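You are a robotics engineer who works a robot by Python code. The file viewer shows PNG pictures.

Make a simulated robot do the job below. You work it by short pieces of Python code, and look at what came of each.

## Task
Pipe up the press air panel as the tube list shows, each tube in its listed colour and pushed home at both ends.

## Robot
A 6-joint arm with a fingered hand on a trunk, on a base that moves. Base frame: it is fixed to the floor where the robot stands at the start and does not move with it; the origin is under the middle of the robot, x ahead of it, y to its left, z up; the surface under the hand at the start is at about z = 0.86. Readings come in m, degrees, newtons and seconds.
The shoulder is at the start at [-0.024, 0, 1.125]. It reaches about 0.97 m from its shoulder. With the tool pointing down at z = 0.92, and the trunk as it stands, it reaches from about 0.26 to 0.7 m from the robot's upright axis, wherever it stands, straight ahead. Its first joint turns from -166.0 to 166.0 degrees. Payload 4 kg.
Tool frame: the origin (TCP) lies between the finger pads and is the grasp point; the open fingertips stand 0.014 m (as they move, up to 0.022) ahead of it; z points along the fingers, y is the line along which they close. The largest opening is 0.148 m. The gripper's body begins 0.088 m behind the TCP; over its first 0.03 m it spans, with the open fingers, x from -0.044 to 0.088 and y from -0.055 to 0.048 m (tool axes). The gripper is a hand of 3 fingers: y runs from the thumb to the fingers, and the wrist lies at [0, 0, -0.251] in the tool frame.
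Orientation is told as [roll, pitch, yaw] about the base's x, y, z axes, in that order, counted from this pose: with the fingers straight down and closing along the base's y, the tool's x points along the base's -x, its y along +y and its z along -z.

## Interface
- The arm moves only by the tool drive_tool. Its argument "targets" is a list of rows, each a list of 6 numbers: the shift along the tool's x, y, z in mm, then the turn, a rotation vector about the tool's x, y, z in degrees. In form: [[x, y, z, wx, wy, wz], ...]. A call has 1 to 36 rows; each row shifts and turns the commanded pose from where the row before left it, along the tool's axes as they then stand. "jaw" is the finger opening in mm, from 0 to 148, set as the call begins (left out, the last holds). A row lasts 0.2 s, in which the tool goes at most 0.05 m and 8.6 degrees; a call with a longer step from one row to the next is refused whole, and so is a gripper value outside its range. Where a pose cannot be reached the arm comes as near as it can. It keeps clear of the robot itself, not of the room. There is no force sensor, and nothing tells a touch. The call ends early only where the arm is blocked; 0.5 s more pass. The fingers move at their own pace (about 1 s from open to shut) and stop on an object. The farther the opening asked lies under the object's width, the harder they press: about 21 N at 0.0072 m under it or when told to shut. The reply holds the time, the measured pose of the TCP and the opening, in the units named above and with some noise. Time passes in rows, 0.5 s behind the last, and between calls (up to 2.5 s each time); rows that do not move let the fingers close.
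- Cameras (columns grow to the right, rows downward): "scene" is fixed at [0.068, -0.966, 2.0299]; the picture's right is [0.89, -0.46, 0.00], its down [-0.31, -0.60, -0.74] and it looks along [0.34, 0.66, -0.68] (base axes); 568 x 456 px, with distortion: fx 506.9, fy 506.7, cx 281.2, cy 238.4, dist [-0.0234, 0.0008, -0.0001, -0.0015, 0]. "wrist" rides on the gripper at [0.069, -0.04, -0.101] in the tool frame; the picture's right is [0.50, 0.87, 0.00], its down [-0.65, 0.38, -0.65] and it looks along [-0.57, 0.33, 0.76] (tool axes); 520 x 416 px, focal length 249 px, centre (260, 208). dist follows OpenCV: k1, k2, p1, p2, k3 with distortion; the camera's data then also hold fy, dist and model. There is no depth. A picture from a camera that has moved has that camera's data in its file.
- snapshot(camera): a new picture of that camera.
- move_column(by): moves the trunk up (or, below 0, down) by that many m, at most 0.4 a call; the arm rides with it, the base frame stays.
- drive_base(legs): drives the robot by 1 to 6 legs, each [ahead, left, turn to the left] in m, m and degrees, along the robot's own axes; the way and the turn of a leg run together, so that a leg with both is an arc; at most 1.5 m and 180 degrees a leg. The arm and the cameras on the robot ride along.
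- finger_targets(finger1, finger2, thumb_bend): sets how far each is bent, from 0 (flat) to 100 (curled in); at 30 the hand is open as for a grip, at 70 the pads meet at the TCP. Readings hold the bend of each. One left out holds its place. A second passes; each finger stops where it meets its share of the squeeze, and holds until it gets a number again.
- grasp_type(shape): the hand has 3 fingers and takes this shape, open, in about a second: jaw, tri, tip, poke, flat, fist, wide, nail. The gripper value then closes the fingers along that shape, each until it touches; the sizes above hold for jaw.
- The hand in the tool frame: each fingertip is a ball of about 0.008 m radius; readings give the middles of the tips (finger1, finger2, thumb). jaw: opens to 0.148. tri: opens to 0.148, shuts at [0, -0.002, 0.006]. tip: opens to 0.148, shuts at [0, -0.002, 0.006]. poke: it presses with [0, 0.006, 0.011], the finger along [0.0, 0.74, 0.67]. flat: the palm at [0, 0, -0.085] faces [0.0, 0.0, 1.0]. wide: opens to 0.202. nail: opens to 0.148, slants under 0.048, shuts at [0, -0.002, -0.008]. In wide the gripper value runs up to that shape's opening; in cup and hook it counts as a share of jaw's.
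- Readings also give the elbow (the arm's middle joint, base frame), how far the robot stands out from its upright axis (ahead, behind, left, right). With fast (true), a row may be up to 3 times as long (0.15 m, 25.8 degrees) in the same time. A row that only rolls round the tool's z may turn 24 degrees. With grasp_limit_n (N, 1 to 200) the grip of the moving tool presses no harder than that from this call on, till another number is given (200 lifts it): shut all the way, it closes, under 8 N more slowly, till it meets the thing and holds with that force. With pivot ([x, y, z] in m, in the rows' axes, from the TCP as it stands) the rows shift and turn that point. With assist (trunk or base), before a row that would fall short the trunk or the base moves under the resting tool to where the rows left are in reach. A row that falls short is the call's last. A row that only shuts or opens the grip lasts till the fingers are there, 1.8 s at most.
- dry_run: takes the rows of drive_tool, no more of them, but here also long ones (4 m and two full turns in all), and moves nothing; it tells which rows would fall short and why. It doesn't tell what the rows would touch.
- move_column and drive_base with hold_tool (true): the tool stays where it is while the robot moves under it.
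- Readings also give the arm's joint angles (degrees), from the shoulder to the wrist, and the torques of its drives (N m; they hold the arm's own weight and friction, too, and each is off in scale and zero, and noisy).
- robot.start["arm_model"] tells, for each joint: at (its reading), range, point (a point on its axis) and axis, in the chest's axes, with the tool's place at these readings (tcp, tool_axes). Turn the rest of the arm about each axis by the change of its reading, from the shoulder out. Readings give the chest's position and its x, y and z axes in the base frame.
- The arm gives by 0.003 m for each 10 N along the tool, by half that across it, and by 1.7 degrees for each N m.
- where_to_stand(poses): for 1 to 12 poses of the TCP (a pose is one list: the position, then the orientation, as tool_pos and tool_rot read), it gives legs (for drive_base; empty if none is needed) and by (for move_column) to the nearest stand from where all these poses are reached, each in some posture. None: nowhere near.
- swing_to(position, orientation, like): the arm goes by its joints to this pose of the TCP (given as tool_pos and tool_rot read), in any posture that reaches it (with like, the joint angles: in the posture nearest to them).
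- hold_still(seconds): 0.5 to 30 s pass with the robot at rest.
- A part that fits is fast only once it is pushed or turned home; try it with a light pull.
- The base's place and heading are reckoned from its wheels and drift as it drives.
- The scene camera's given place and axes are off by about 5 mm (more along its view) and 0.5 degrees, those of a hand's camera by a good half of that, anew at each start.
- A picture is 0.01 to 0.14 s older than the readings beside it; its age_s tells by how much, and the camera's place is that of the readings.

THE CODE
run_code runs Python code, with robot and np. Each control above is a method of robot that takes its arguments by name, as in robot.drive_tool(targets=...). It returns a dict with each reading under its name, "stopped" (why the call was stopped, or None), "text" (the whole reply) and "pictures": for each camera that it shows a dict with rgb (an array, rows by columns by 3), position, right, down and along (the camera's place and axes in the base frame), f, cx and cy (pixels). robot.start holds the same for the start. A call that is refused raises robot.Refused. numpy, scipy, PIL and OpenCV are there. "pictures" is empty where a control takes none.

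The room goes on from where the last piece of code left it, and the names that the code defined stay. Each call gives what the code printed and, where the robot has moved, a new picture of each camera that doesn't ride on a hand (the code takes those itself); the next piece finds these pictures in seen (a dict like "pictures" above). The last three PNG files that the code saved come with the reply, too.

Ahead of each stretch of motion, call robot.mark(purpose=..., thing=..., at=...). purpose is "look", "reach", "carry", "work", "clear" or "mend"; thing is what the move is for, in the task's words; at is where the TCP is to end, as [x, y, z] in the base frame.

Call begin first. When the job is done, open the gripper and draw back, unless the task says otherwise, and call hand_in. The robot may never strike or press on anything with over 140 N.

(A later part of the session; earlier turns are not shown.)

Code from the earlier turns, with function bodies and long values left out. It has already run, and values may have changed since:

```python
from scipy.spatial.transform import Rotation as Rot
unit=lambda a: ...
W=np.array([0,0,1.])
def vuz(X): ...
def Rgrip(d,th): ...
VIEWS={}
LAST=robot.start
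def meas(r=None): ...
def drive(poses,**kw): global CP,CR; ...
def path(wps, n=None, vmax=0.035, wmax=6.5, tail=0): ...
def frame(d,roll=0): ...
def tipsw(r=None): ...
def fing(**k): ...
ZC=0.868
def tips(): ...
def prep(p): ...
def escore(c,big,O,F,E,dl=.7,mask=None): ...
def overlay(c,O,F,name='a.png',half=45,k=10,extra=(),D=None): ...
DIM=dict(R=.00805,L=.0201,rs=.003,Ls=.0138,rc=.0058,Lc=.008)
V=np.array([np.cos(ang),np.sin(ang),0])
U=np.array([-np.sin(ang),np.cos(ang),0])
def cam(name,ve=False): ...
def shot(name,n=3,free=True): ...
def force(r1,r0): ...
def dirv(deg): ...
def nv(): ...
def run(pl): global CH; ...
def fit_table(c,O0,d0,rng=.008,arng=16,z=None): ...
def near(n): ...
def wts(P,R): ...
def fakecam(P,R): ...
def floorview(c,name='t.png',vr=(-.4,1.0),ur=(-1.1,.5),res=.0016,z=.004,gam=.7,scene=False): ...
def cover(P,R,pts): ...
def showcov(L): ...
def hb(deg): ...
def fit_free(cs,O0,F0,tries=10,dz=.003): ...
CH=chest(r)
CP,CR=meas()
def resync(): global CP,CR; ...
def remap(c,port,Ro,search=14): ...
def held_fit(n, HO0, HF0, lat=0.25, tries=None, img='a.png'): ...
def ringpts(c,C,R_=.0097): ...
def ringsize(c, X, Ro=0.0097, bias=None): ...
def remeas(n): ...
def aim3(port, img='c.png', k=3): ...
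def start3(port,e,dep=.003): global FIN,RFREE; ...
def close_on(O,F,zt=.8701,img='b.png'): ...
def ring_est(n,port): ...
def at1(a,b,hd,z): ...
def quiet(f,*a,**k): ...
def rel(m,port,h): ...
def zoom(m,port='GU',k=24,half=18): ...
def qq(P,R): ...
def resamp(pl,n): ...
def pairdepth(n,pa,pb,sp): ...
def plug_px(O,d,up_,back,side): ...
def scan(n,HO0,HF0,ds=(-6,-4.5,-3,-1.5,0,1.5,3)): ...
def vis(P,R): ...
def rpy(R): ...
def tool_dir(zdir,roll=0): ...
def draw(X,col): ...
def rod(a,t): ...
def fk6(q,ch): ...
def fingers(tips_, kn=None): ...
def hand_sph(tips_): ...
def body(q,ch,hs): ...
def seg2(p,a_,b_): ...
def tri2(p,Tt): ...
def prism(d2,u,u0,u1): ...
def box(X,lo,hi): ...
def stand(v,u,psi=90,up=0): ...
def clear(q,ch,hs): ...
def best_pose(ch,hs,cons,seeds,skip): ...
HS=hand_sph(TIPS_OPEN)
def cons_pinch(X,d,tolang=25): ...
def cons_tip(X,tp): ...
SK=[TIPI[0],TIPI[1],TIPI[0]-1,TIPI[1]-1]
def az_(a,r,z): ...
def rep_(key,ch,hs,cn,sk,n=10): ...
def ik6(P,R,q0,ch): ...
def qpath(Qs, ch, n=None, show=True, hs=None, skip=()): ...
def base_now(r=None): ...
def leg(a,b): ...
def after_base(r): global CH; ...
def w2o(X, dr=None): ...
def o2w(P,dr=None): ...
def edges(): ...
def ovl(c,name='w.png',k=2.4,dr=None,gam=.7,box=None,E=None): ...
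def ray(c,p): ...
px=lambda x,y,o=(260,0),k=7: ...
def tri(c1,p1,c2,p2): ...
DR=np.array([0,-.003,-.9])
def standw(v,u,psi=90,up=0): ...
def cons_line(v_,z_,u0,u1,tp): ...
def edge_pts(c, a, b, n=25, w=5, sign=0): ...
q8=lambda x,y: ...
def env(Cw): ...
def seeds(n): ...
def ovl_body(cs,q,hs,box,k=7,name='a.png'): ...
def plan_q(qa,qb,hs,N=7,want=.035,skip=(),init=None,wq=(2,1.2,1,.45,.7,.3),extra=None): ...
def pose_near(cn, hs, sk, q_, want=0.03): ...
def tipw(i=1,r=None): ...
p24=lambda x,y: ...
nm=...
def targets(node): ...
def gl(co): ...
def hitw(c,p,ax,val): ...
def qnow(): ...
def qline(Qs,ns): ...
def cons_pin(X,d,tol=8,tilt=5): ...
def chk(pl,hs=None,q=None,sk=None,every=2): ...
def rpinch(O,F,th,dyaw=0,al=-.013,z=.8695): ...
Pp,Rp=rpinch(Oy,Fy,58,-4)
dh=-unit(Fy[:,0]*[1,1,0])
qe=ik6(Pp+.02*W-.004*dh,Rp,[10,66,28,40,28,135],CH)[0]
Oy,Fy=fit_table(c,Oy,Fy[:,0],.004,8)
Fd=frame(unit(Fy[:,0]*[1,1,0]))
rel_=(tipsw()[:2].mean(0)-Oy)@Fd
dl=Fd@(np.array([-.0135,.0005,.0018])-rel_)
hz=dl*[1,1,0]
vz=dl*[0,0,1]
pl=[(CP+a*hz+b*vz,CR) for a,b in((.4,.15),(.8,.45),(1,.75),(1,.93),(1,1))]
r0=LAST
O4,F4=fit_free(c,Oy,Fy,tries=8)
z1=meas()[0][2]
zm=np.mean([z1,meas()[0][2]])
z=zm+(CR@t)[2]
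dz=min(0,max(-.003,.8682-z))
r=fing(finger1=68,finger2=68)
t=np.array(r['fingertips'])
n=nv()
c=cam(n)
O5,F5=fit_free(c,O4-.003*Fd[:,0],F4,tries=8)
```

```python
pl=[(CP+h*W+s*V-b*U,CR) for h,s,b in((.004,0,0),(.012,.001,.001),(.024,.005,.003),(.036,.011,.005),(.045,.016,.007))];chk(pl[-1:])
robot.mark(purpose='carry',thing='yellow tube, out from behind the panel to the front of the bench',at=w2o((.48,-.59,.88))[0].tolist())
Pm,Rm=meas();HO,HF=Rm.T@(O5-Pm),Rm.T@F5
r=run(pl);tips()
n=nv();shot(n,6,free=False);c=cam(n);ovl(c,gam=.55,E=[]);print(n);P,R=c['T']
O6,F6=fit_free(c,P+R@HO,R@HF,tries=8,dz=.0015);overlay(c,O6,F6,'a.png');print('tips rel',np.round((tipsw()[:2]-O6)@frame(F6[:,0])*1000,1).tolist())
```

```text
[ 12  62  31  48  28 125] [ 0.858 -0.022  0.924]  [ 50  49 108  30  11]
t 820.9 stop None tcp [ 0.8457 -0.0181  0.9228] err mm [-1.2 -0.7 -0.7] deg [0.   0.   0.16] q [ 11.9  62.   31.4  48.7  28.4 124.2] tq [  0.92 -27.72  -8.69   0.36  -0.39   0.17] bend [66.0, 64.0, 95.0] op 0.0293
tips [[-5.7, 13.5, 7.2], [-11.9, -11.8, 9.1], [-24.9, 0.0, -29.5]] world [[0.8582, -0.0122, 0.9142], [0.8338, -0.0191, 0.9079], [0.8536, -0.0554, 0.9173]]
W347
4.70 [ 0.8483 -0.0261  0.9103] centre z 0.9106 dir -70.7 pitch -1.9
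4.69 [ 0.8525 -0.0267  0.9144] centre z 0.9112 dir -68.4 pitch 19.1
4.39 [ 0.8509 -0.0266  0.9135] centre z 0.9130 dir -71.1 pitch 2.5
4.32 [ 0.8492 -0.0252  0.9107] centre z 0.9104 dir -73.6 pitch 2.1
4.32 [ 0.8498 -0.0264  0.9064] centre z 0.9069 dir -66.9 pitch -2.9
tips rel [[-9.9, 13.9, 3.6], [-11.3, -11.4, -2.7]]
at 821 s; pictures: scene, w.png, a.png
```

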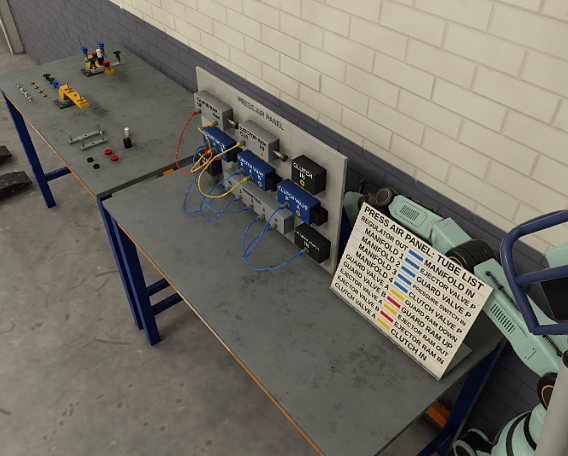

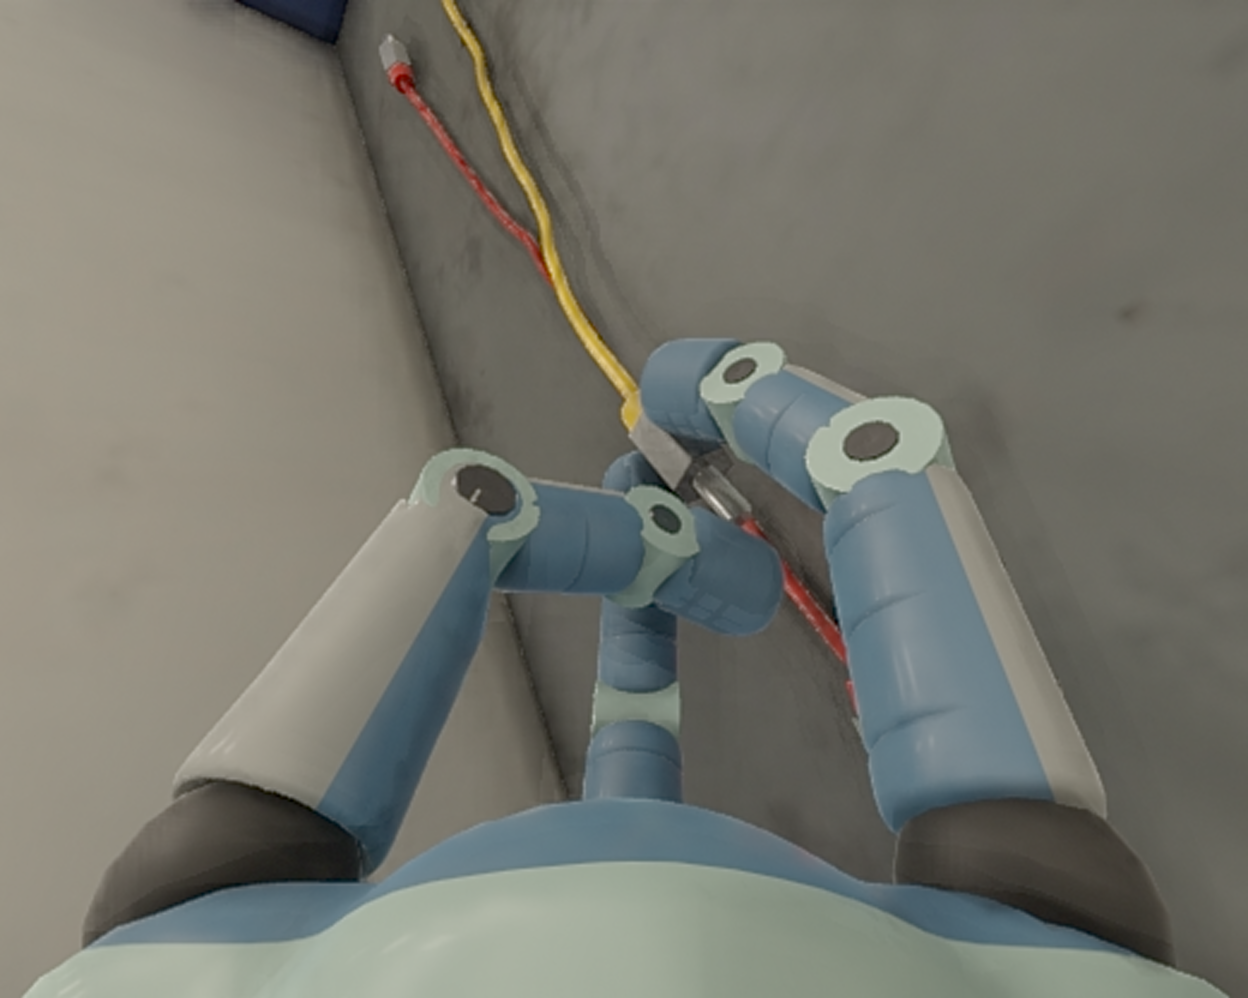

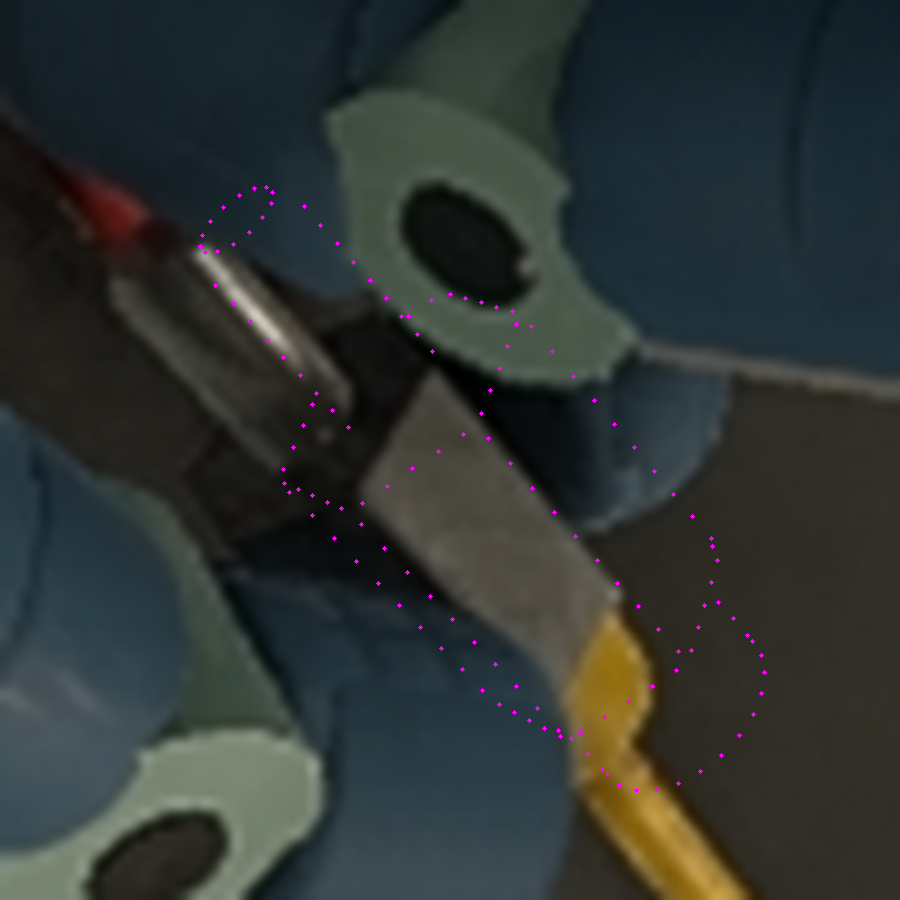

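```python
def multi_fit(c,O0,F0,rolls=(-30,-15,0,15),offs=(-.004,0,.004)):
    big=prep(c);out=[]
    for ro in rolls:
      for dz_ in offs:
        for dy_ in(-.002,.002):
            F1=F0@Rot.from_rotvec([np.radians(ro),0,0]).as_matrix();O1=O0+dz_*W+dy_*F0[:,1]
            def pose(x):
                F=F1@Rot.from_rotvec(x[3:]).as_matrix();return O1-.01*F1[:,0]+x[:3]+.01*F[:,0],F
            x=np.zeros(6)
            for it in range(3):
                O,F=pose(x);E=edges((c['position']-O)@F,DIM);x,s=nm(lambda y:escore(c,big,*pose(y),E,1.3 if it==0 else .6),x,[.0007]*3+[.06,.04,.04],400)
            out.append((s,*pose(x)))
    out.sort(key=lambda t:-t[0]);return out
o=multi_fit(c,P+R@HO,R@HF)
for s_,O,F in o[:6]:
    a=vuz(F[:,0]);print('%.2f'%s_,'dir %.0f pitch %.0f roll %.0f'%(np.degrees(np.arctan2(a[1],a[0])),np.degrees(np.arcsin(a[2])),np.degrees(np.arcsin(F[2,1]))),np.round((tipsw()[:2]-O)@F*1000,1).tolist())
overlay(c,o[0][1],o[0][2],'a.png')
n2=nv();shot(n2,3,free=False);print(np.abs(VIEWS[n2]['rgb']-VIEWS[n]['rgb']).max())
```

```text
6.52 dir -68 pitch 5 roll 28 [[-11.6, 12.6, 1.3], [-14.9, -12.5, 7.7]]
6.52 dir -68 pitch 5 roll -32 [[-12.1, 5.3, 10.9], [-15.5, -12.9, -7.6]]
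6.27 dir -66 pitch 9 roll 28 [[-9.5, 12.6, 1.1], [-14.2, -12.1, 8.1]]
5.33 dir -71 pitch 3 roll -28 [[-9.9, 5.5, 7.3], [-11.8, -13.9, -10.0]]
5.32 dir -70 pitch 4 roll 12 [[-11.6, 11.6, 5.4], [-13.8, -14.4, 4.5]]
5.19 dir -71 pitch 2 roll -3 [[-11.6, 9.5, 8.4], [-13.2, -15.4, 0.8]]
13.333333333333343
at 821 s; pictures: a.png
```

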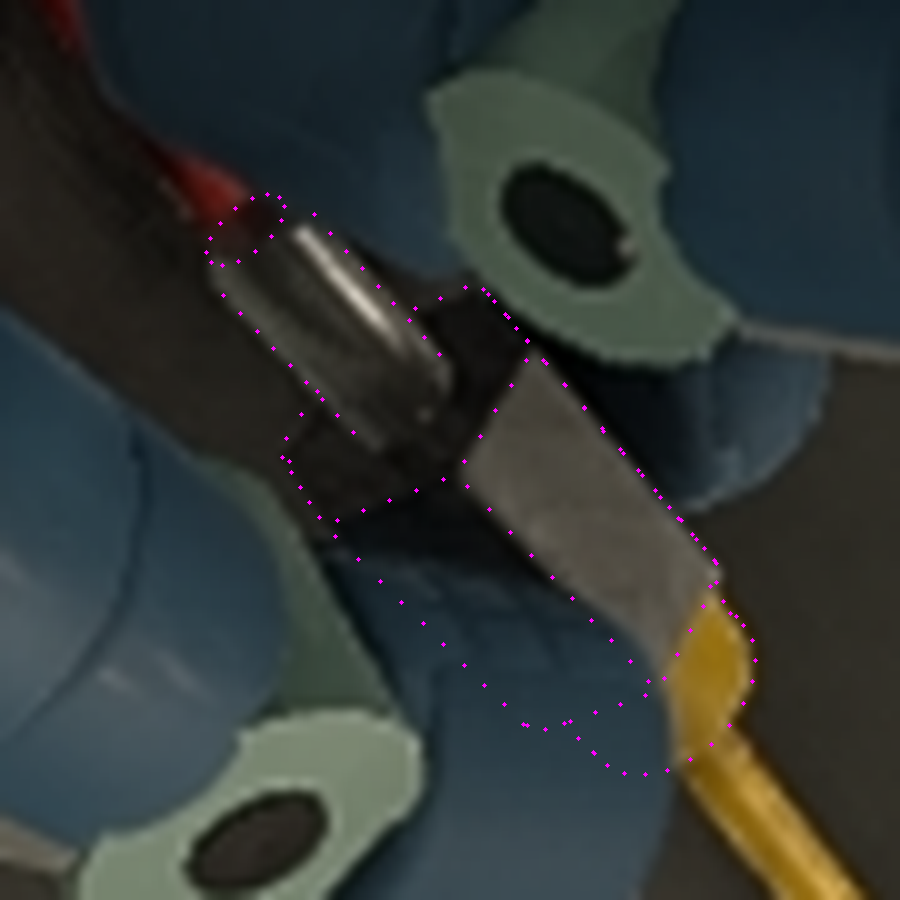

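```python
O6,F6=o[0][1],o[0][2];ctr=O6-.012*F6[:,0];print(o2w(ctr))
tgt=w2o((.867,-.030,ZC+.0005))[0];dl=tgt-ctr;print(vuz(dl))
R=Rgrip(-dirv(-74),55);P_=tgt-R@(meas()[1].T@(ctr-meas()[0]))
pl=path([(P_+.012*W,R,2.5),(P_,R,2)]);chk(pl[-1:])
robot.mark(purpose='mend',thing='yellow tube: grip the plug anew',at=P_.tolist())
r0=LAST;r=run(pl);tips();print(force(r,r0))
fing(finger1=62.5,finger2=62.5)
n=nv();shot(n,6,free=False);c=cam(n);ovl(c,gam=.55,E=[],k=5,box=(200,110,400,290));print(n)
O5,F5=fit_table(c,tgt+.012*dirv(-72),dirv(-72),.006,12);overlay(c,O5,F5,'a.png');Fd=frame(unit(F5[:,0]*[1,1,0]));print('tips rel',np.round((tipsw()[:2]-O5)@Fd*1000,1).tolist())
```

```text
[[ 0.8593 -0.021   0.9072]]
[ 0.0079 -0.0089 -0.039 ]
[ 13  67  26  48  34 122] [ 0.864 -0.031  0.884]  [ 12  40 119  25  32]
t 822.6 stop None tcp [ 0.8536 -0.026   0.8831] err mm [ 0.2  0.3 -0.7] deg [0.   0.   0.31] q [ 13.4  67.   25.8  48.4  34.4 121.6] tq [  0.91 -27.47  -7.14   0.43  -0.32   0.03] bend [66.0, 64.0, 96.0] op 0.0292
tips [[-5.7, 13.5, 7.2], [-11.9, -11.8, 9.1], [-24.9, 0.0, -29.5]] world [[0.8658, -0.0197, 0.8743], [0.8421, -0.0287, 0.8681], [0.8644, -0.0629, 0.8796]]
[-0.1535  0.3795 -0.9782]
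t 824.0 stop None tcp [ 0.854  -0.0272  0.8822] err mm [ 0.5 -0.9 -1.6] deg [0.   0.   0.21] q [ 13.4  67.   25.8  48.4  34.4 121.6] tq [  0.89 -27.93  -7.61   0.47  -0.29   0.03] bend [62.0, 63.0, 96.0] op 0.0281
tips [[-10.3, 18.4, 6.1], [-11.7, -18.9, 5.8], [-24.9, 0.0, -29.5]] world [[0.8719, -0.0229, 0.8703], [0.8363, -0.0344, 0.8693], [0.8647, -0.0641, 0.8787]]
W349
plug [ 0.8547 -0.0409  0.8677] dir -74.7 roll -29.7 score 5.88
tips rel [[-12.8, 21.3, 2.6], [-11.1, -16.0, 1.6]]
at 825 s; pictures: scene, w.png, a.png
```

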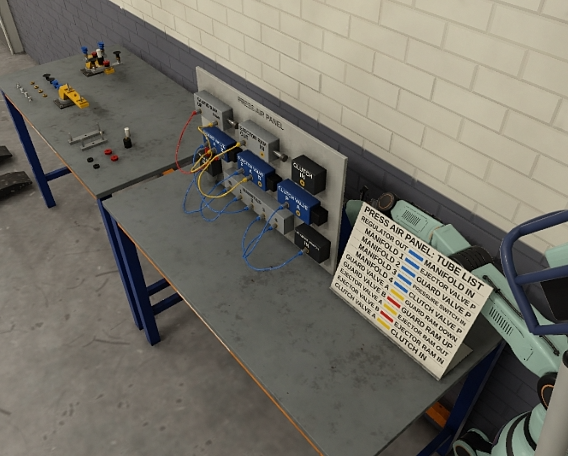

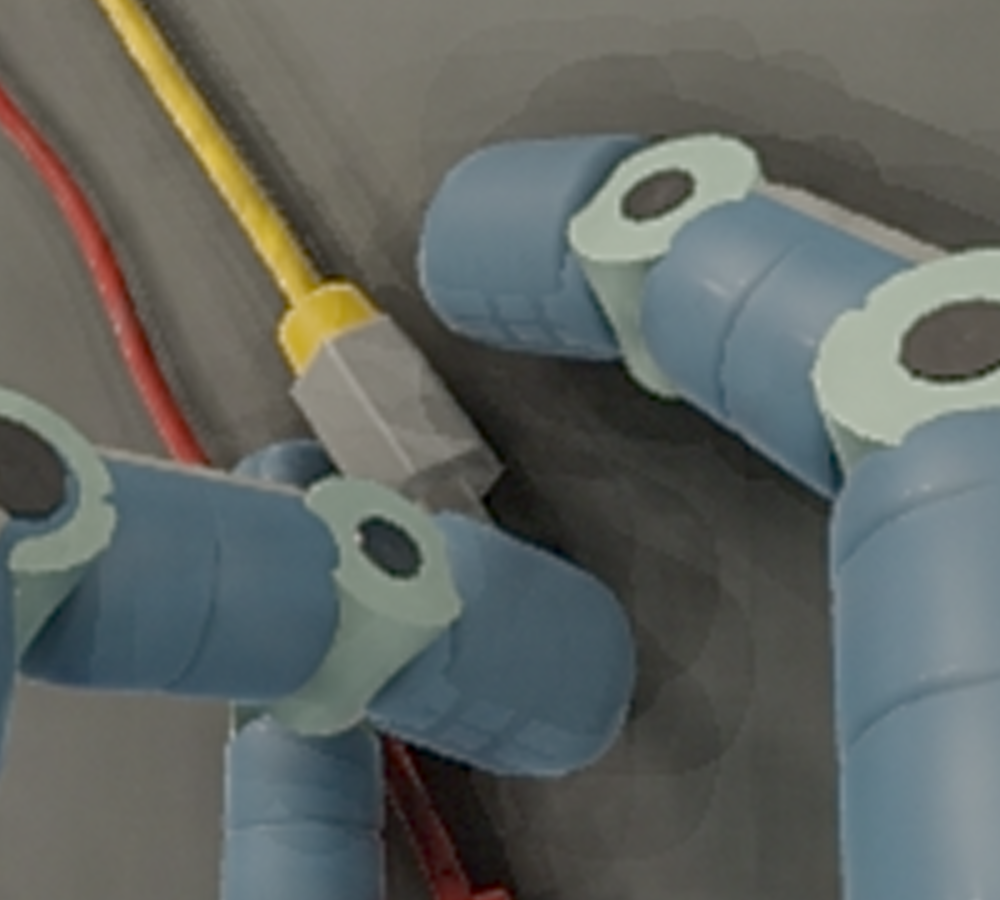

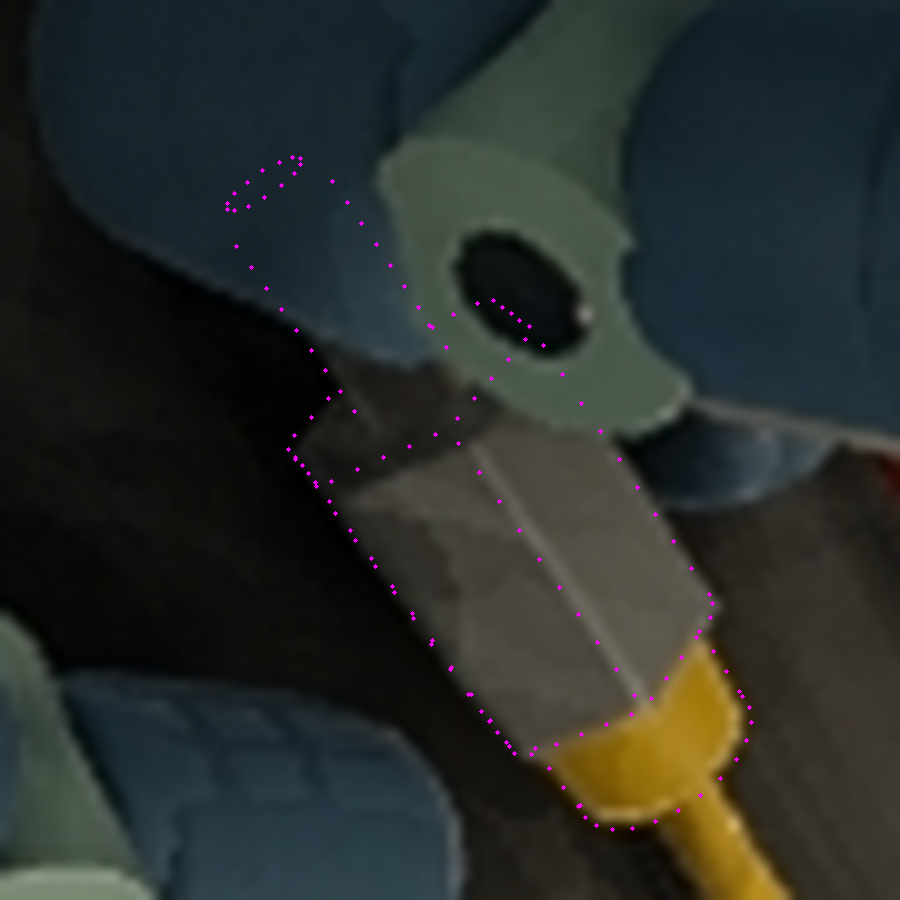

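```python
rel_=(tipsw()[:2].mean(0)-O5)@Fd;dl=Fd@np.array([-.0118-rel_[0],-rel_[1]+.0003,-.0008])
drive([(CP+.6*dl,CR),(CP+dl,CR)]);print(np.round((tipsw()[:2]-O5)@Fd*1000,1).tolist())
z1=meas()[0][2];fing(finger1=65,finger2=65)
zm=np.mean([z1,meas()[0][2]]);t=np.mean(LAST['fingertips'][:2],0);z=zm+(CR@t)[2];dz=min(0,max(-.003,.8680-z));print(z,dz)
if dz<-.0004: drive([(CP+.65*dz*W,CR),(CP+dz*W,CR)]);print('settled',np.round((tipsw()[:2]-O5)@Fd*1000,1).tolist())
r=fing(finger1=68,finger2=68);t=np.array(r['fingertips']);print('tip distance',np.linalg.norm(t[0]-t[1]))
n=nv();shot(n,6,free=False);c=cam(n);print(n)
O6,F6=fit_free(c,O5-.003*Fd[:,0],F5,tries=8,dz=.0015);overlay(c,O6,F6,'a.png');print('tips rel',np.round((tipsw()[:2]-O6)@frame(F6[:,0])*1000,1).tolist())
Pm,Rm=meas();HO,HF=Rm.T@(O6-Pm),Rm.T@F6
pl=[(CP+h*W+s*V-b*U,CR) for h,s,b in((.004,0,0),(.012,0,.001),(.024,.002,.002),(.034,.004,.003))]
robot.mark(purpose='carry',thing='yellow tube, out from behind the panel to the front of the bench',at=w2o((.48,-.59,.88))[0].tolist())
r=run(pl);tips();t=np.array(r['fingertips']);print('tip distance',np.linalg.norm(t[0]-t[1]))
n=nv();shot(n,6,free=False);c=cam(n);print(n);P,R=c['T']
O6,F6=fit_free(c,P+R@HO,R@HF,tries=8,dz=.0015);overlay(c,O6,F6,'b.png');print('tips rel',np.round((tipsw()[:2]-O6)@frame(F6[:,0])*1000,1).tolist())
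```

```text
t 825.8 stop None tcp [ 0.8524 -0.0282  0.8827] err mm [ 1.2 -1.1 -0.3] deg [0.19 0.06 0.21] q [ 13.3  66.3  27.2  49.1  33.8 120.8] tq [  1.05 -28.29  -8.18   0.39  -0.38   0.08] bend [62.0, 62.0, 95.0] op 0.028
[[-11.6, 21.9, 3.1], [-10.6, -17.8, 2.1]]
t 826.8 stop None tcp [ 0.8525 -0.0282  0.8826] err mm [ 1.3 -1.1 -0.4] deg [0.19 0.06 0.21] q [ 13.2  66.3  27.2  49.1  33.8 120.7] tq [  1.13 -28.53  -7.96   0.52  -0.39   0.03] bend [65.0, 65.0, 96.0] op 0.0271
tips [[-8.9, 15.2, 5.7], [-9.0, -14.4, 5.8], [-24.9, 0.0, -29.5]] world [[0.8672, -0.0244, 0.872], [0.8388, -0.0326, 0.8719], [0.8632, -0.0651, 0.879]]
0.872020524694595 -0.003
t 827.7 stop None tcp [ 0.8521 -0.0283  0.8807] err mm [ 0.8 -1.2  0.7] deg [0.19 0.06 0.21] q [ 13.2  66.5  27.4  49.5  33.6 120.3] tq [  1.15 -27.91  -7.93   0.42  -0.36   0.09] bend [65.0, 65.0, 96.0] op 0.0276
settled [[-12.6, 16.0, 2.4], [-13.2, -14.0, 2.6]]
t 828.8 stop None tcp [ 0.8521 -0.0282  0.8803] err mm [ 0.9 -1.1  0.3] deg [-0.12  0.07  0.21] q [ 13.2  66.5  27.4  49.5  33.6 120.3] tq [  1.36 -28.6   -8.4    0.55  -0.43   0.07] bend [66.0, 65.0, 96.0] op 0.0295
tips [[-4.6, 12.7, 8.4], [-5.5, -14.3, 7.6], [-24.9, 0.0, -29.5]] world [[0.8631, -0.0206, 0.8717], [0.8375, -0.0293, 0.8715], [0.8628, -0.0652, 0.8769]]
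tip distance 0.027026838512856068
W350
6.07 [ 0.8551 -0.0365  0.8677] centre z 0.8675 dir -73.3 pitch 1.1
6.05 [ 0.8551 -0.0365  0.8677] centre z 0.8675 dir -73.3 pitch 1.1
6.05 [ 0.855  -0.0365  0.8676] centre z 0.8674 dir -73.3 pitch 1.0
6.05 [ 0.8552 -0.0366  0.8679] centre z 0.8676 dir -73.2 pitch 1.2
6.01 [ 0.8546 -0.0363  0.867 ] centre z 0.8669 dir -73.6 pitch 0.6
tips rel [[-12.8, 12.2, 4.2], [-11.9, -14.8, 4.0]]
t 830.1 stop None tcp [ 0.8554 -0.0302  0.9143] err mm [ 0.1 -0.1  0.3] deg [-0.12  0.07  0.21] q [ 13.8  63.   29.   47.8  35.3 122.3] tq [  1.18 -27.94  -8.67   0.5   -0.39   0.03] bend [66.0, 65.0, 96.0] op 0.0295
tips [[-4.6, 12.7, 8.4], [-5.5, -14.3, 7.6], [-24.9, 0.0, -29.5]] world [[0.8664, -0.0226, 0.9057], [0.8408, -0.0312, 0.9055], [0.8661, -0.0671, 0.9109]]
tip distance 0.027026838512856068
W351
5.54 [ 0.8587 -0.0403  0.9035] centre z 0.9031 dir -72.6 pitch 1.8
5.53 [ 0.8564 -0.039   0.9006] centre z 0.9006 dir -72.8 pitch 0.0
5.51 [ 0.8577 -0.0397  0.9023] centre z 0.9022 dir -73.4 pitch 0.6
5.43 [ 0.8563 -0.0393  0.9011] centre z 0.9010 dir -74.7 pitch 0.6
5.36 [ 0.8588 -0.0403  0.9034] centre z 0.9031 dir -73.2 pitch 1.6
tips rel [[-14.5, 12.6, 2.7], [-13.9, -14.4, 2.4]]
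at 831 s; pictures: scene, a.png, b.png
```

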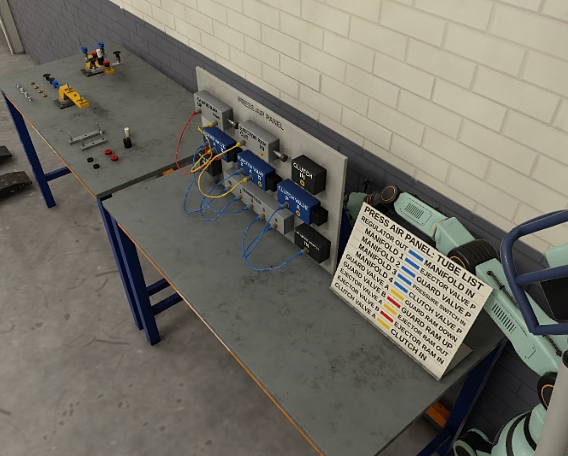

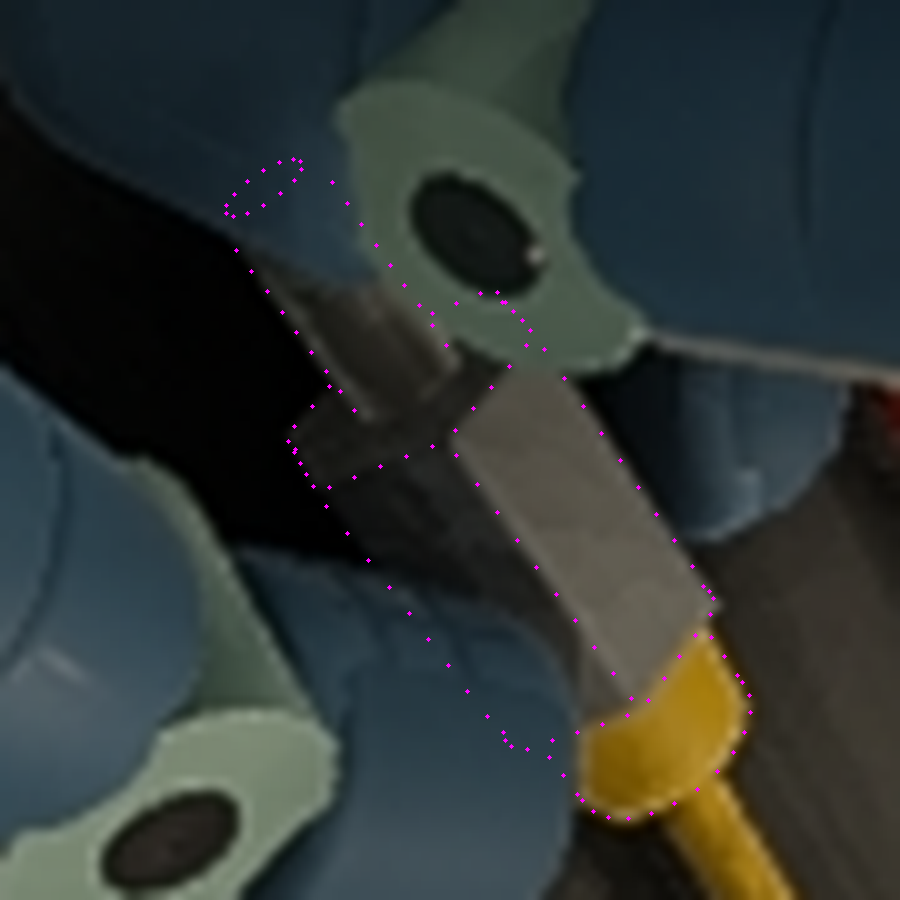

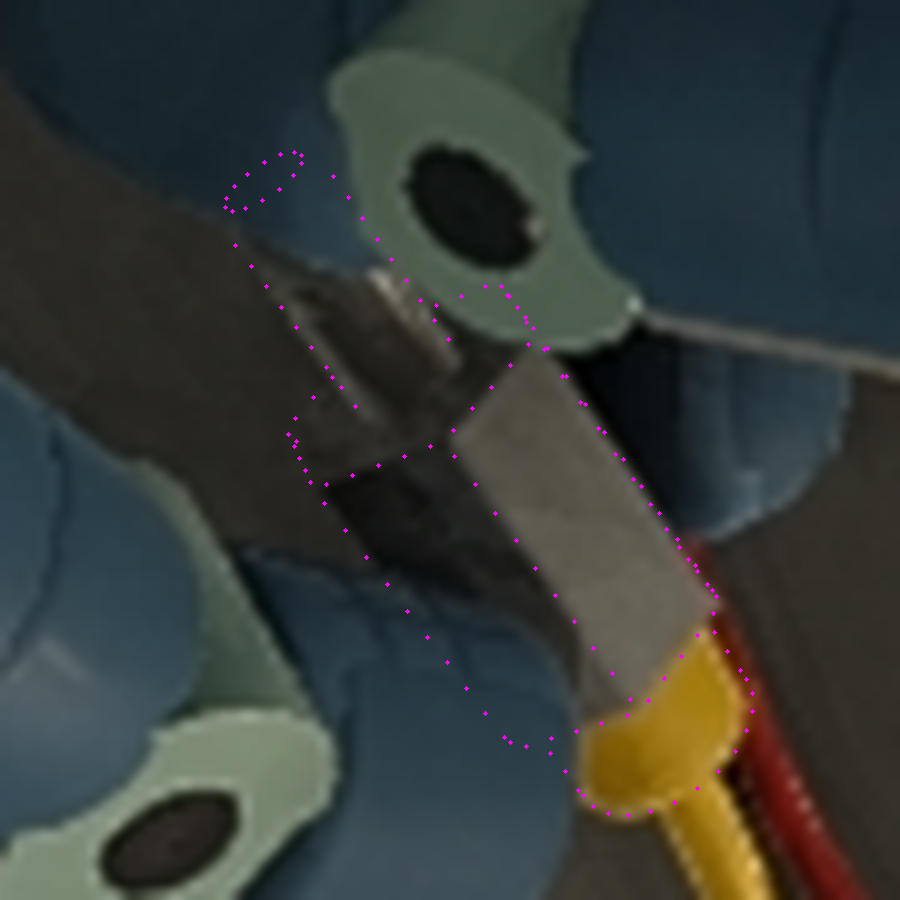

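```python
robot.mark(purpose='mend',thing='yellow tube: grip the plug lower',at=(CP-.036*W).tolist())
P0_=CP.copy()
r0=LAST;r=run([(P0_-h*W,CR) for h in(.008,.02,.029,.0335)]);tips()
fing(finger1=64,finger2=64)
t=np.mean(LAST['fingertips'][:2],0);z=tipsw()[:2,2].mean();dz=min(0,max(-.005,.8672-z));print(z,dz);r0=LAST
r=drive([(CP+.65*dz*W,CR),(CP+dz*W,CR)]);tips();print(force(r,r0))
n=nv();shot(n,6,free=False);c=cam(n);print(n)
O5,F5=fit_table(c,O6,F6[:,0],.005,8);overlay(c,O5,F5,'a.png');Fd=frame(unit(F5[:,0]*[1,1,0]));print('tips rel',np.round((tipsw()[:2]-O5)@Fd*1000,1).tolist())
```

```text
t 831.7 stop None tcp [ 0.8562 -0.031   0.8798] err mm [ 1.  -0.9 -0.7] deg [0.1  0.03 0.21] q [ 13.6  65.   30.5  51.7  32.9 117.6] tq [  0.94 -28.75  -8.04   0.44  -0.35   0.11] bend [66.0, 65.0, 96.0] op 0.0296
tips [[-4.6, 12.7, 8.4], [-5.5, -14.3, 7.6], [-24.9, 0.0, -29.5]] world [[0.8672, -0.0233, 0.8712], [0.8416, -0.032, 0.8709], [0.8669, -0.0679, 0.8763]]
t 833.1 stop None tcp [ 0.8563 -0.031   0.88  ] err mm [ 1.1 -0.9 -0.5] deg [0.   0.   0.21] q [ 13.6  65.   30.5  51.6  32.9 117.7] tq [  1.21 -28.24  -7.75   0.54  -0.46   0.04] bend [64.0, 65.0, 96.0] op 0.0283
tips [[-9.1, 15.5, 6.6], [-7.8, -14.8, 7.4], [-24.9, 0.0, -29.5]] world [[0.8711, -0.0265, 0.8688], [0.8417, -0.0336, 0.8694], [0.867, -0.0679, 0.8765]]
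0.8690631301713008 -0.0018631301713007975
t 834.1 stop None tcp [ 0.8555 -0.0323  0.8788] err mm [ 0.3 -2.2  0.1] deg [-0.12  0.07  0.21] q [ 13.7  65.6  29.4  51.   33.3 118.6] tq [  0.22 -25.79  -6.61   0.24   0.07  -0.07] bend [65.0, 65.0, 95.0] op 0.0284
tips [[-8.1, 14.9, 6.5], [-6.8, -15.4, 6.0], [-24.9, 0.0, -29.5]] world [[0.8696, -0.0276, 0.8684], [0.8404, -0.0357, 0.8698], [0.8662, -0.0693, 0.8754]]
[-0.967  -0.6792 -2.6487]
W352
plug [ 0.8595 -0.041   0.8677] dir -74.5 roll 28.1 score 6.2
tips rel [[-10.3, 13.3, 0.7], [-10.2, -17.0, 2.1]]
at 835 s; pictures: scene, a.png
```

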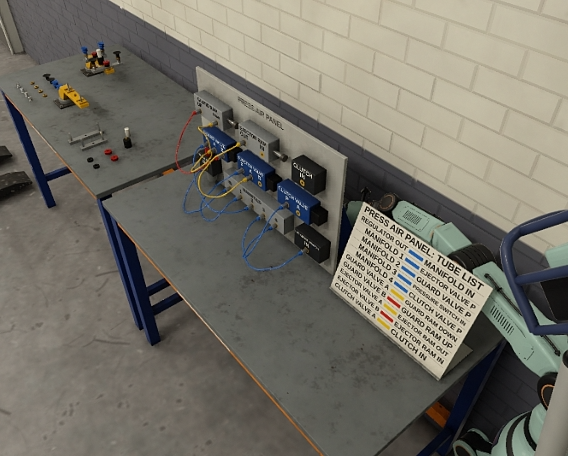

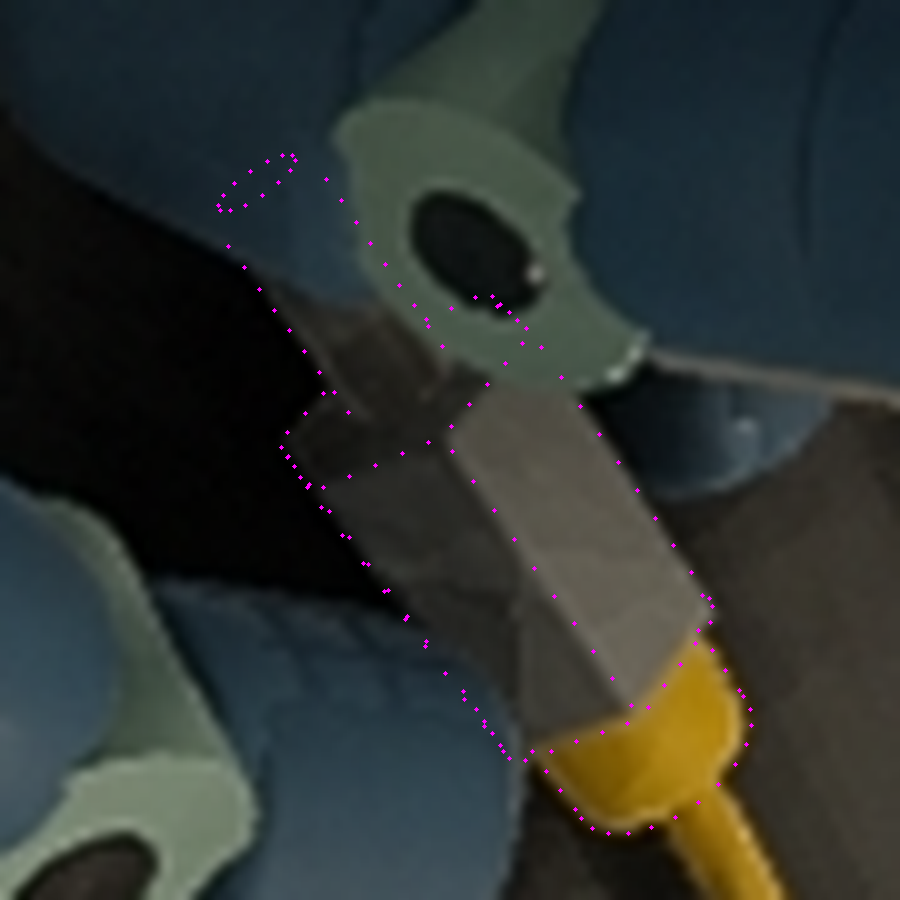

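```python
r=fing(finger1=68,finger2=68);t=np.array(r['fingertips']);print('tip distance',np.linalg.norm(t[0]-t[1]))
n=nv();shot(n,6,free=False);c=cam(n);print(n)
O6,F6=fit_free(c,O5-.001*Fd[:,0],F5,tries=8,dz=.0015);overlay(c,O6,F6,'a.png');print('tips rel',np.round((tipsw()[:2]-O6)@frame(F6[:,0])*1000,1).tolist())
Pm,Rm=meas();HO,HF=Rm.T@(O6-Pm),Rm.T@F6
pl=[(CP+h*W+s*V-b*U,CR) for h,s,b in((.004,0,0),(.012,0,.001),(.024,.001,.002),(.034,.002,.003))]
robot.mark(purpose='carry',thing='yellow tube, out from behind the panel to the front of the bench',at=w2o((.48,-.59,.88))[0].tolist())
r=run(pl);tips();t=np.array(r['fingertips']);print('tip distance',np.linalg.norm(t[0]-t[1]))
n=nv();shot(n,6,free=False);c=cam(n);print(n);P,R=c['T']
O6,F6=fit_free(c,P+R@HO,R@HF,tries=8,dz=.0015);overlay(c,O6,F6,'b.png');print('tips rel',np.round((tipsw()[:2]-O6)@frame(F6[:,0])*1000,1).tolist())
```

```text
t 839.3 stop None tcp [ 0.8551 -0.0318  0.879 ] err mm [-0.1 -1.7  0.3] deg [0.19 0.06 0.31] q [ 13.6  65.6  29.4  51.3  33.1 118.1] tq [  0.9  -24.64  -6.29   0.2    0.1    0.09] bend [65.0, 66.0, 96.0] op 0.0293
tips [[-6.7, 14.2, 9.0], [-6.9, -14.0, 8.6], [-24.9, 0.0, -29.5]] world [[0.8678, -0.0243, 0.8684], [0.8408, -0.0327, 0.8684], [0.8659, -0.0686, 0.8754]]
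tip distance 0.02820354587636101
W353
6.62 [ 0.8599 -0.038   0.8682] centre z 0.8678 dir -71.4 pitch 1.9
6.61 [ 0.8597 -0.038   0.8679] centre z 0.8677 dir -71.6 pitch 1.6
6.60 [ 0.8595 -0.0379  0.8677] centre z 0.8674 dir -71.7 pitch 1.4
6.59 [ 0.8608 -0.0384  0.8694] centre z 0.8689 dir -70.7 pitch 2.9
6.52 [ 0.861  -0.0387  0.8696] centre z 0.8691 dir -70.8 pitch 2.9
tips rel [[-10.5, 11.8, 0.6], [-11.1, -16.3, 0.6]]
t 840.6 stop None tcp [ 0.8574 -0.034   0.9119] err mm [ 0.2 -0.9 -0.8] deg [0.19 0.06 0.21] q [ 14.   62.   31.5  49.7  34.4 120. ] tq [  1.33 -27.95  -8.59   0.46  -0.28   0.1 ] bend [63.0, 65.0, 96.0] op 0.0275
tips [[-13.1, 12.8, 8.9], [-7.9, -12.6, 7.6], [-24.9, 0.0, -29.5]] world [[0.8697, -0.0306, 0.8961], [0.8448, -0.0358, 0.9011], [0.8681, -0.0709, 0.9083]]
tip distance 0.025959391364205747
W354
5.46 [ 0.8644 -0.0408  0.9045] centre z 0.9016 dir -71.5 pitch 17.3
4.52 [ 0.8639 -0.0395  0.904 ] centre z 0.9039 dir -74.1 pitch 0.6
4.38 [ 0.8612 -0.0384  0.9013] centre z 0.9004 dir -74.7 pitch 5.2
4.19 [ 0.8609 -0.0395  0.9009] centre z 0.9005 dir -76.7 pitch 2.5
4.10 [ 0.8625 -0.0394  0.9011] centre z 0.9011 dir -65.9 pitch -0.2
tips rel [[-10.2, 8.3, -5.7], [-11.5, -17.0, -0.0]]
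at 841 s; pictures: scene, a.png, b.png
```

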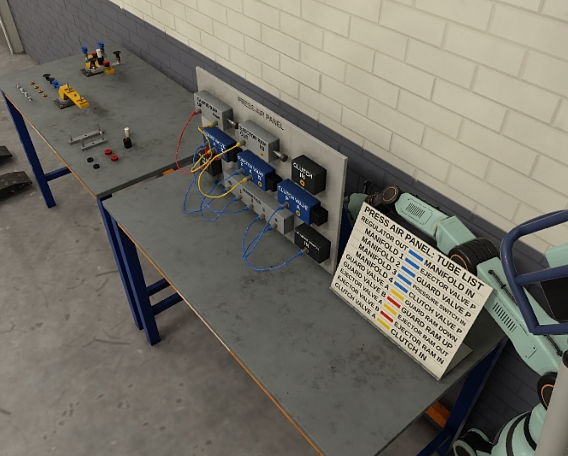

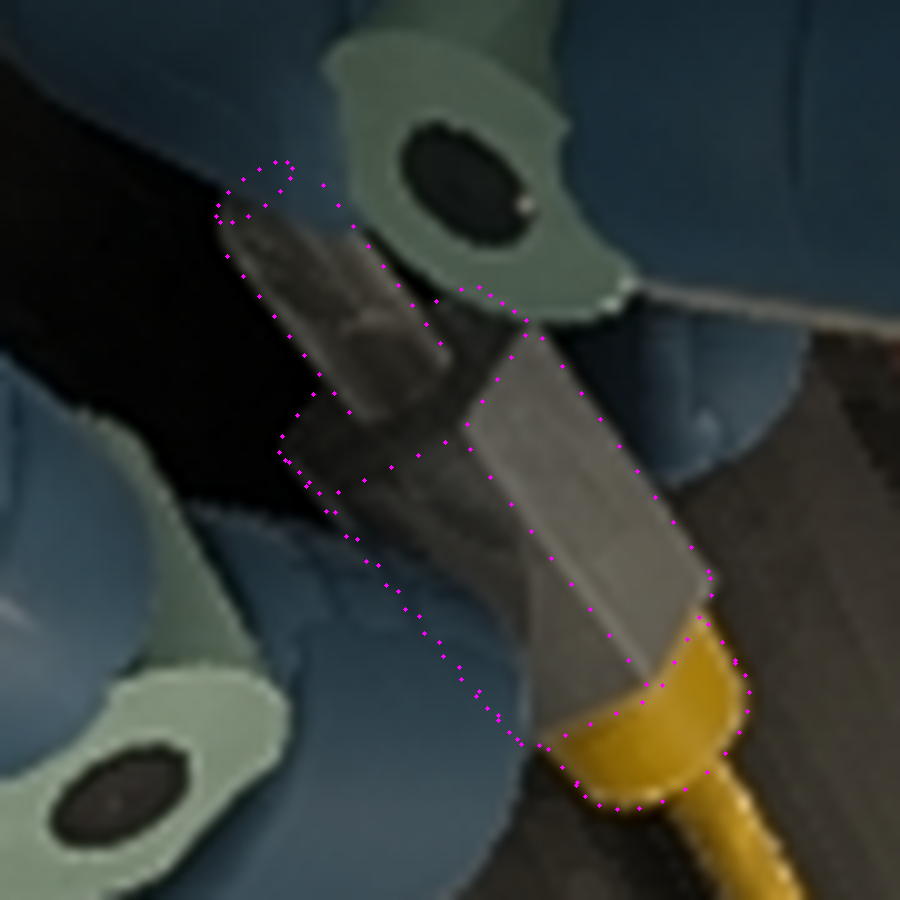

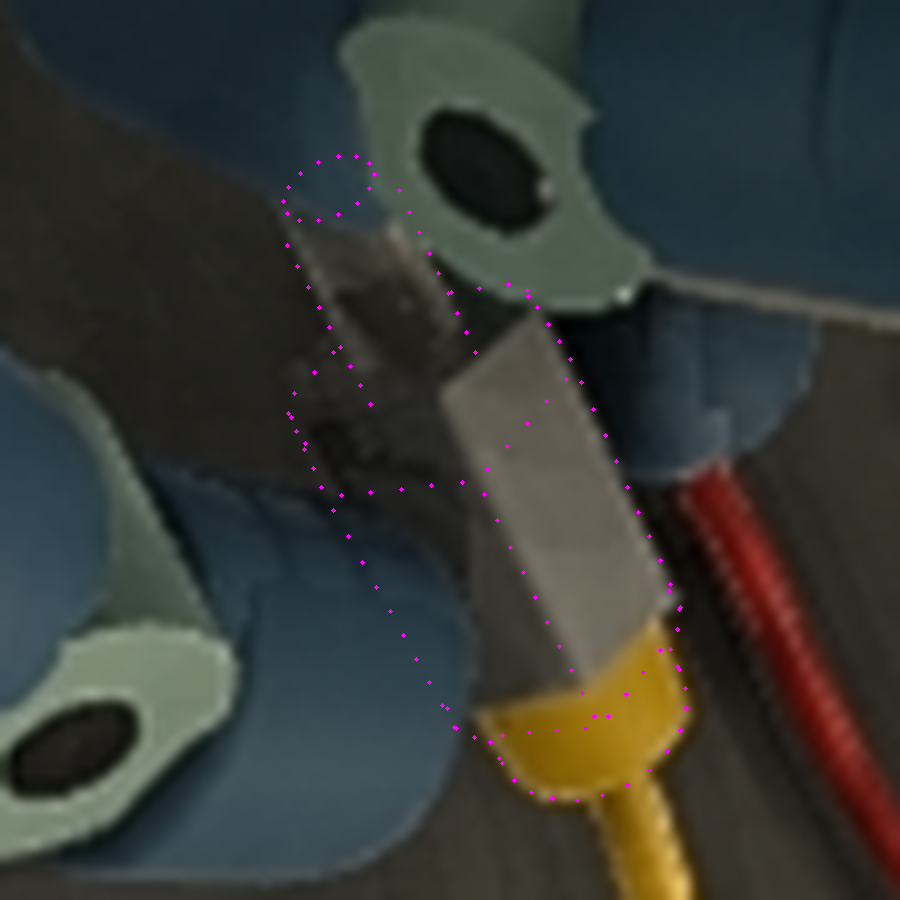

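```python
def held_report(c,O0,F0,name='a.png',**k):
    o=multi_fit(c,O0,F0,**k);tp=tipsw()[:2]
    for s_,O,F in o[:5]:
        a=vuz(F[:,0]);rel=(tp-O)@F;l=unit(rel[1,1:]-rel[0,1:]);mid=rel[:,1:].mean(0)
        print('%.2f'%s_,'dir %.0f pitch %.0f roll %.0f'%(np.degrees(np.arctan2(a[1],a[0])),np.degrees(np.arcsin(a[2])),np.degrees(np.arcsin(F[2,1]))),'along',np.round(rel[:,0]*1000,1),'radii',np.round(np.linalg.norm(rel[:,1:],axis=1)*1000,1),'offset %.1f'%(1000*(mid@[l[1],-l[0]])))
    overlay(c,o[0][1],o[0][2],name);return o[0][1],o[0][2]
O6,F6=held_report(c,P+R@HO-.003*W,R@HF,rolls=(-20,0,20),offs=(-.003,0,.003))
r=robot.dry_run(targets=[[0,0,0,0,0,0]]);print(r['text'],tipsw())
```

```text
5.48 dir -81 pitch 5 roll 26 along [-9.4 -7.7] radii [11.6 14.3] offset 0.9
5.41 dir -75 pitch 12 roll 34 along [-6.3 -6.5] radii [11.7 14.4] offset 1.0
5.23 dir -75 pitch 13 roll 57 along [-6.6 -6.7] radii [11.4 14.6] offset 0.7
5.10 dir -77 pitch 10 roll 41 along [-7.8 -7.3] radii [11.3 14.7] offset 0.7
5.01 dir -69 pitch 17 roll 19 along [ -7.9 -10.4] radii [10.7 18.7] offset -6.6
every row is in reach
fingertips at the last pose, as now bent (base frame): [[0.857, 0.153, 0.896], [0.833, 0.143, 0.901], [0.864, 0.113, 0.909]] [[0.8568 0.1523 0.8961]
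 [0.8336 0.142  0.9011]
 [0.8637 0.1126 0.9083]]
at 841 s; pictures: scene, a.png
```

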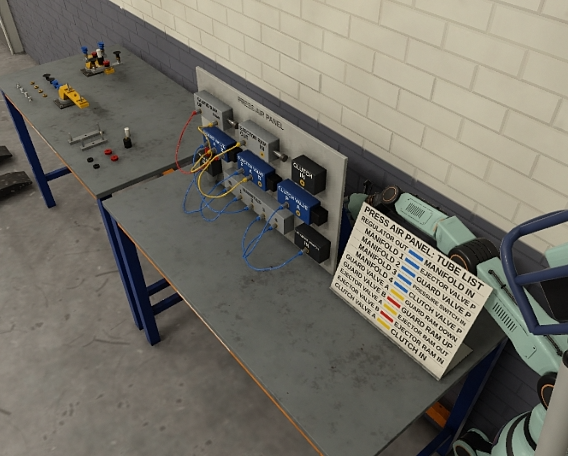

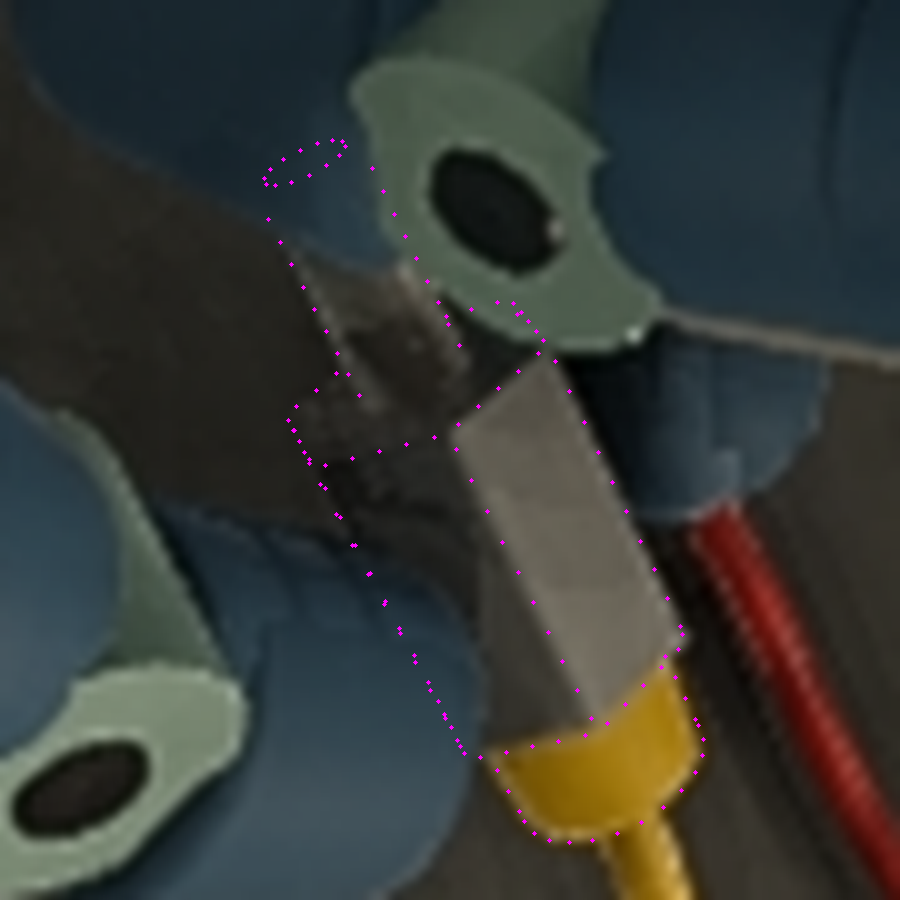

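```python
def Rw(hd,th,roll=0):
    R=Rgrip(dirv(hd-DR[2]),th);return Rot.from_rotvec(R[:,2]*np.radians(roll)).as_matrix()@R
def pw(v,u,z): return w2o((v,u,z))[0]
qa=qnow();print(qa.round(1))
def level(q,P,R):
    th=np.degrees(np.arccos(-R[2,2]));return np.array([np.degrees(R[2,0])*.25,(th-np.interp(P[2],[.95,1.3,1.6],[56,62,70]))*.4])
qM,e=ik6(pw(.87,-.10,1.24),Rw(112,62),[17,35,45,90,30,85],CH);print(qM.round(1),e);chk([fk6(qM,CH)[:2]],q=qM)
qT,e=ik6(pw(.83,-.45,1.60),Rw(105,70),[15,-5,45,150,60,15],CH);print(qT.round(1),e);chk([fk6(qT,CH)[:2]],q=qT)
Q1=plan_q(qa,qM,HS,N=5,want=.03,skip=SK,extra=level);pl,QQ=qpath(Q1,CH,hs=HS,skip=SK);print([(round(np.degrees(np.arccos(-R[2,2]))),round(np.degrees(R[2,0]))) for P,R in pl[::2]])
```

```text
[ 13.8  61.9  31.4  49.1  34.3 120.8]
[ 19.5  47.3  12.1  44.4  59.9 136.5] 0.032995000495686315
[ 20  47  12  44  60 136] [ 0.87  -0.102  1.239]  [195   7 130 130  19]
[ 48.7   4.2  22.5  62.1  87.2 153.3] 4.5573528927391425e-06
[ 49   4  22  62  87 153] [ 0.83 -0.45  1.6 ]  [204  62 379 482 149]
[ 14  63  31  50  34 120] [ 0.86  -0.032  0.908] clear {'table': 36, 'wall': 33, 'panel': 125, 'gusset': 36, 'list': 24}
[ 14  64  30  52  33 118] [ 0.861 -0.028  0.902] clear {'table': 29, 'wall': 32, 'panel': 126, 'gusset': 35, 'list': 28}
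[ 14  64  29  53  36 116] [ 0.847 -0.03   0.906] clear {'table': 33, 'wall': 36, 'panel': 115, 'gusset': 29, 'list': 28}
[ 14  62  26  51  44 120] [ 0.83  -0.039  0.954] clear {'table': 79, 'wall': 33, 'panel': 103, 'gusset': 34, 'list': 23}
[ 15  58  22  49  50 125] [ 0.83  -0.047  1.024] clear {'table': 148, 'wall': 26, 'panel': 104, 'gusset': 44, 'list': 18}
[ 17  55  19  48  53 128] [ 0.842 -0.056  1.093] clear {'table': 176, 'wall': 17, 'panel': 114, 'gusset': 67, 'list': 19}
[ 18  52  16  46  56 132] [ 0.85  -0.07   1.155] clear {'table': 185, 'wall': 11, 'panel': 122, 'gusset': 93, 'list': 18}
[ 19  49  14  45  58 134] [ 0.857 -0.084  1.205] clear {'table': 191, 'wall': 8, 'panel': 127, 'gusset': 114, 'list': 18}
[ 20  47  12  44  60 136] [ 0.86  -0.097  1.239] clear {'table': 195, 'wall': 7, 'panel': 130, 'gusset': 130, 'list': 19}
[ 20  47  12  44  60 136] [ 0.86  -0.097  1.239] clear {'table': 195, 'wall': 7, 'panel': 130, 'gusset': 130, 'list': 19}
rows 17 max step 36.0 2.5
[(55, 0), (57, 0), (57, 0), (56, -2), (58, -3), (60, -2), (62, -1), (63, 0), (64, 1)]
at 841 s; pictures: none, as the robot has not moved
```

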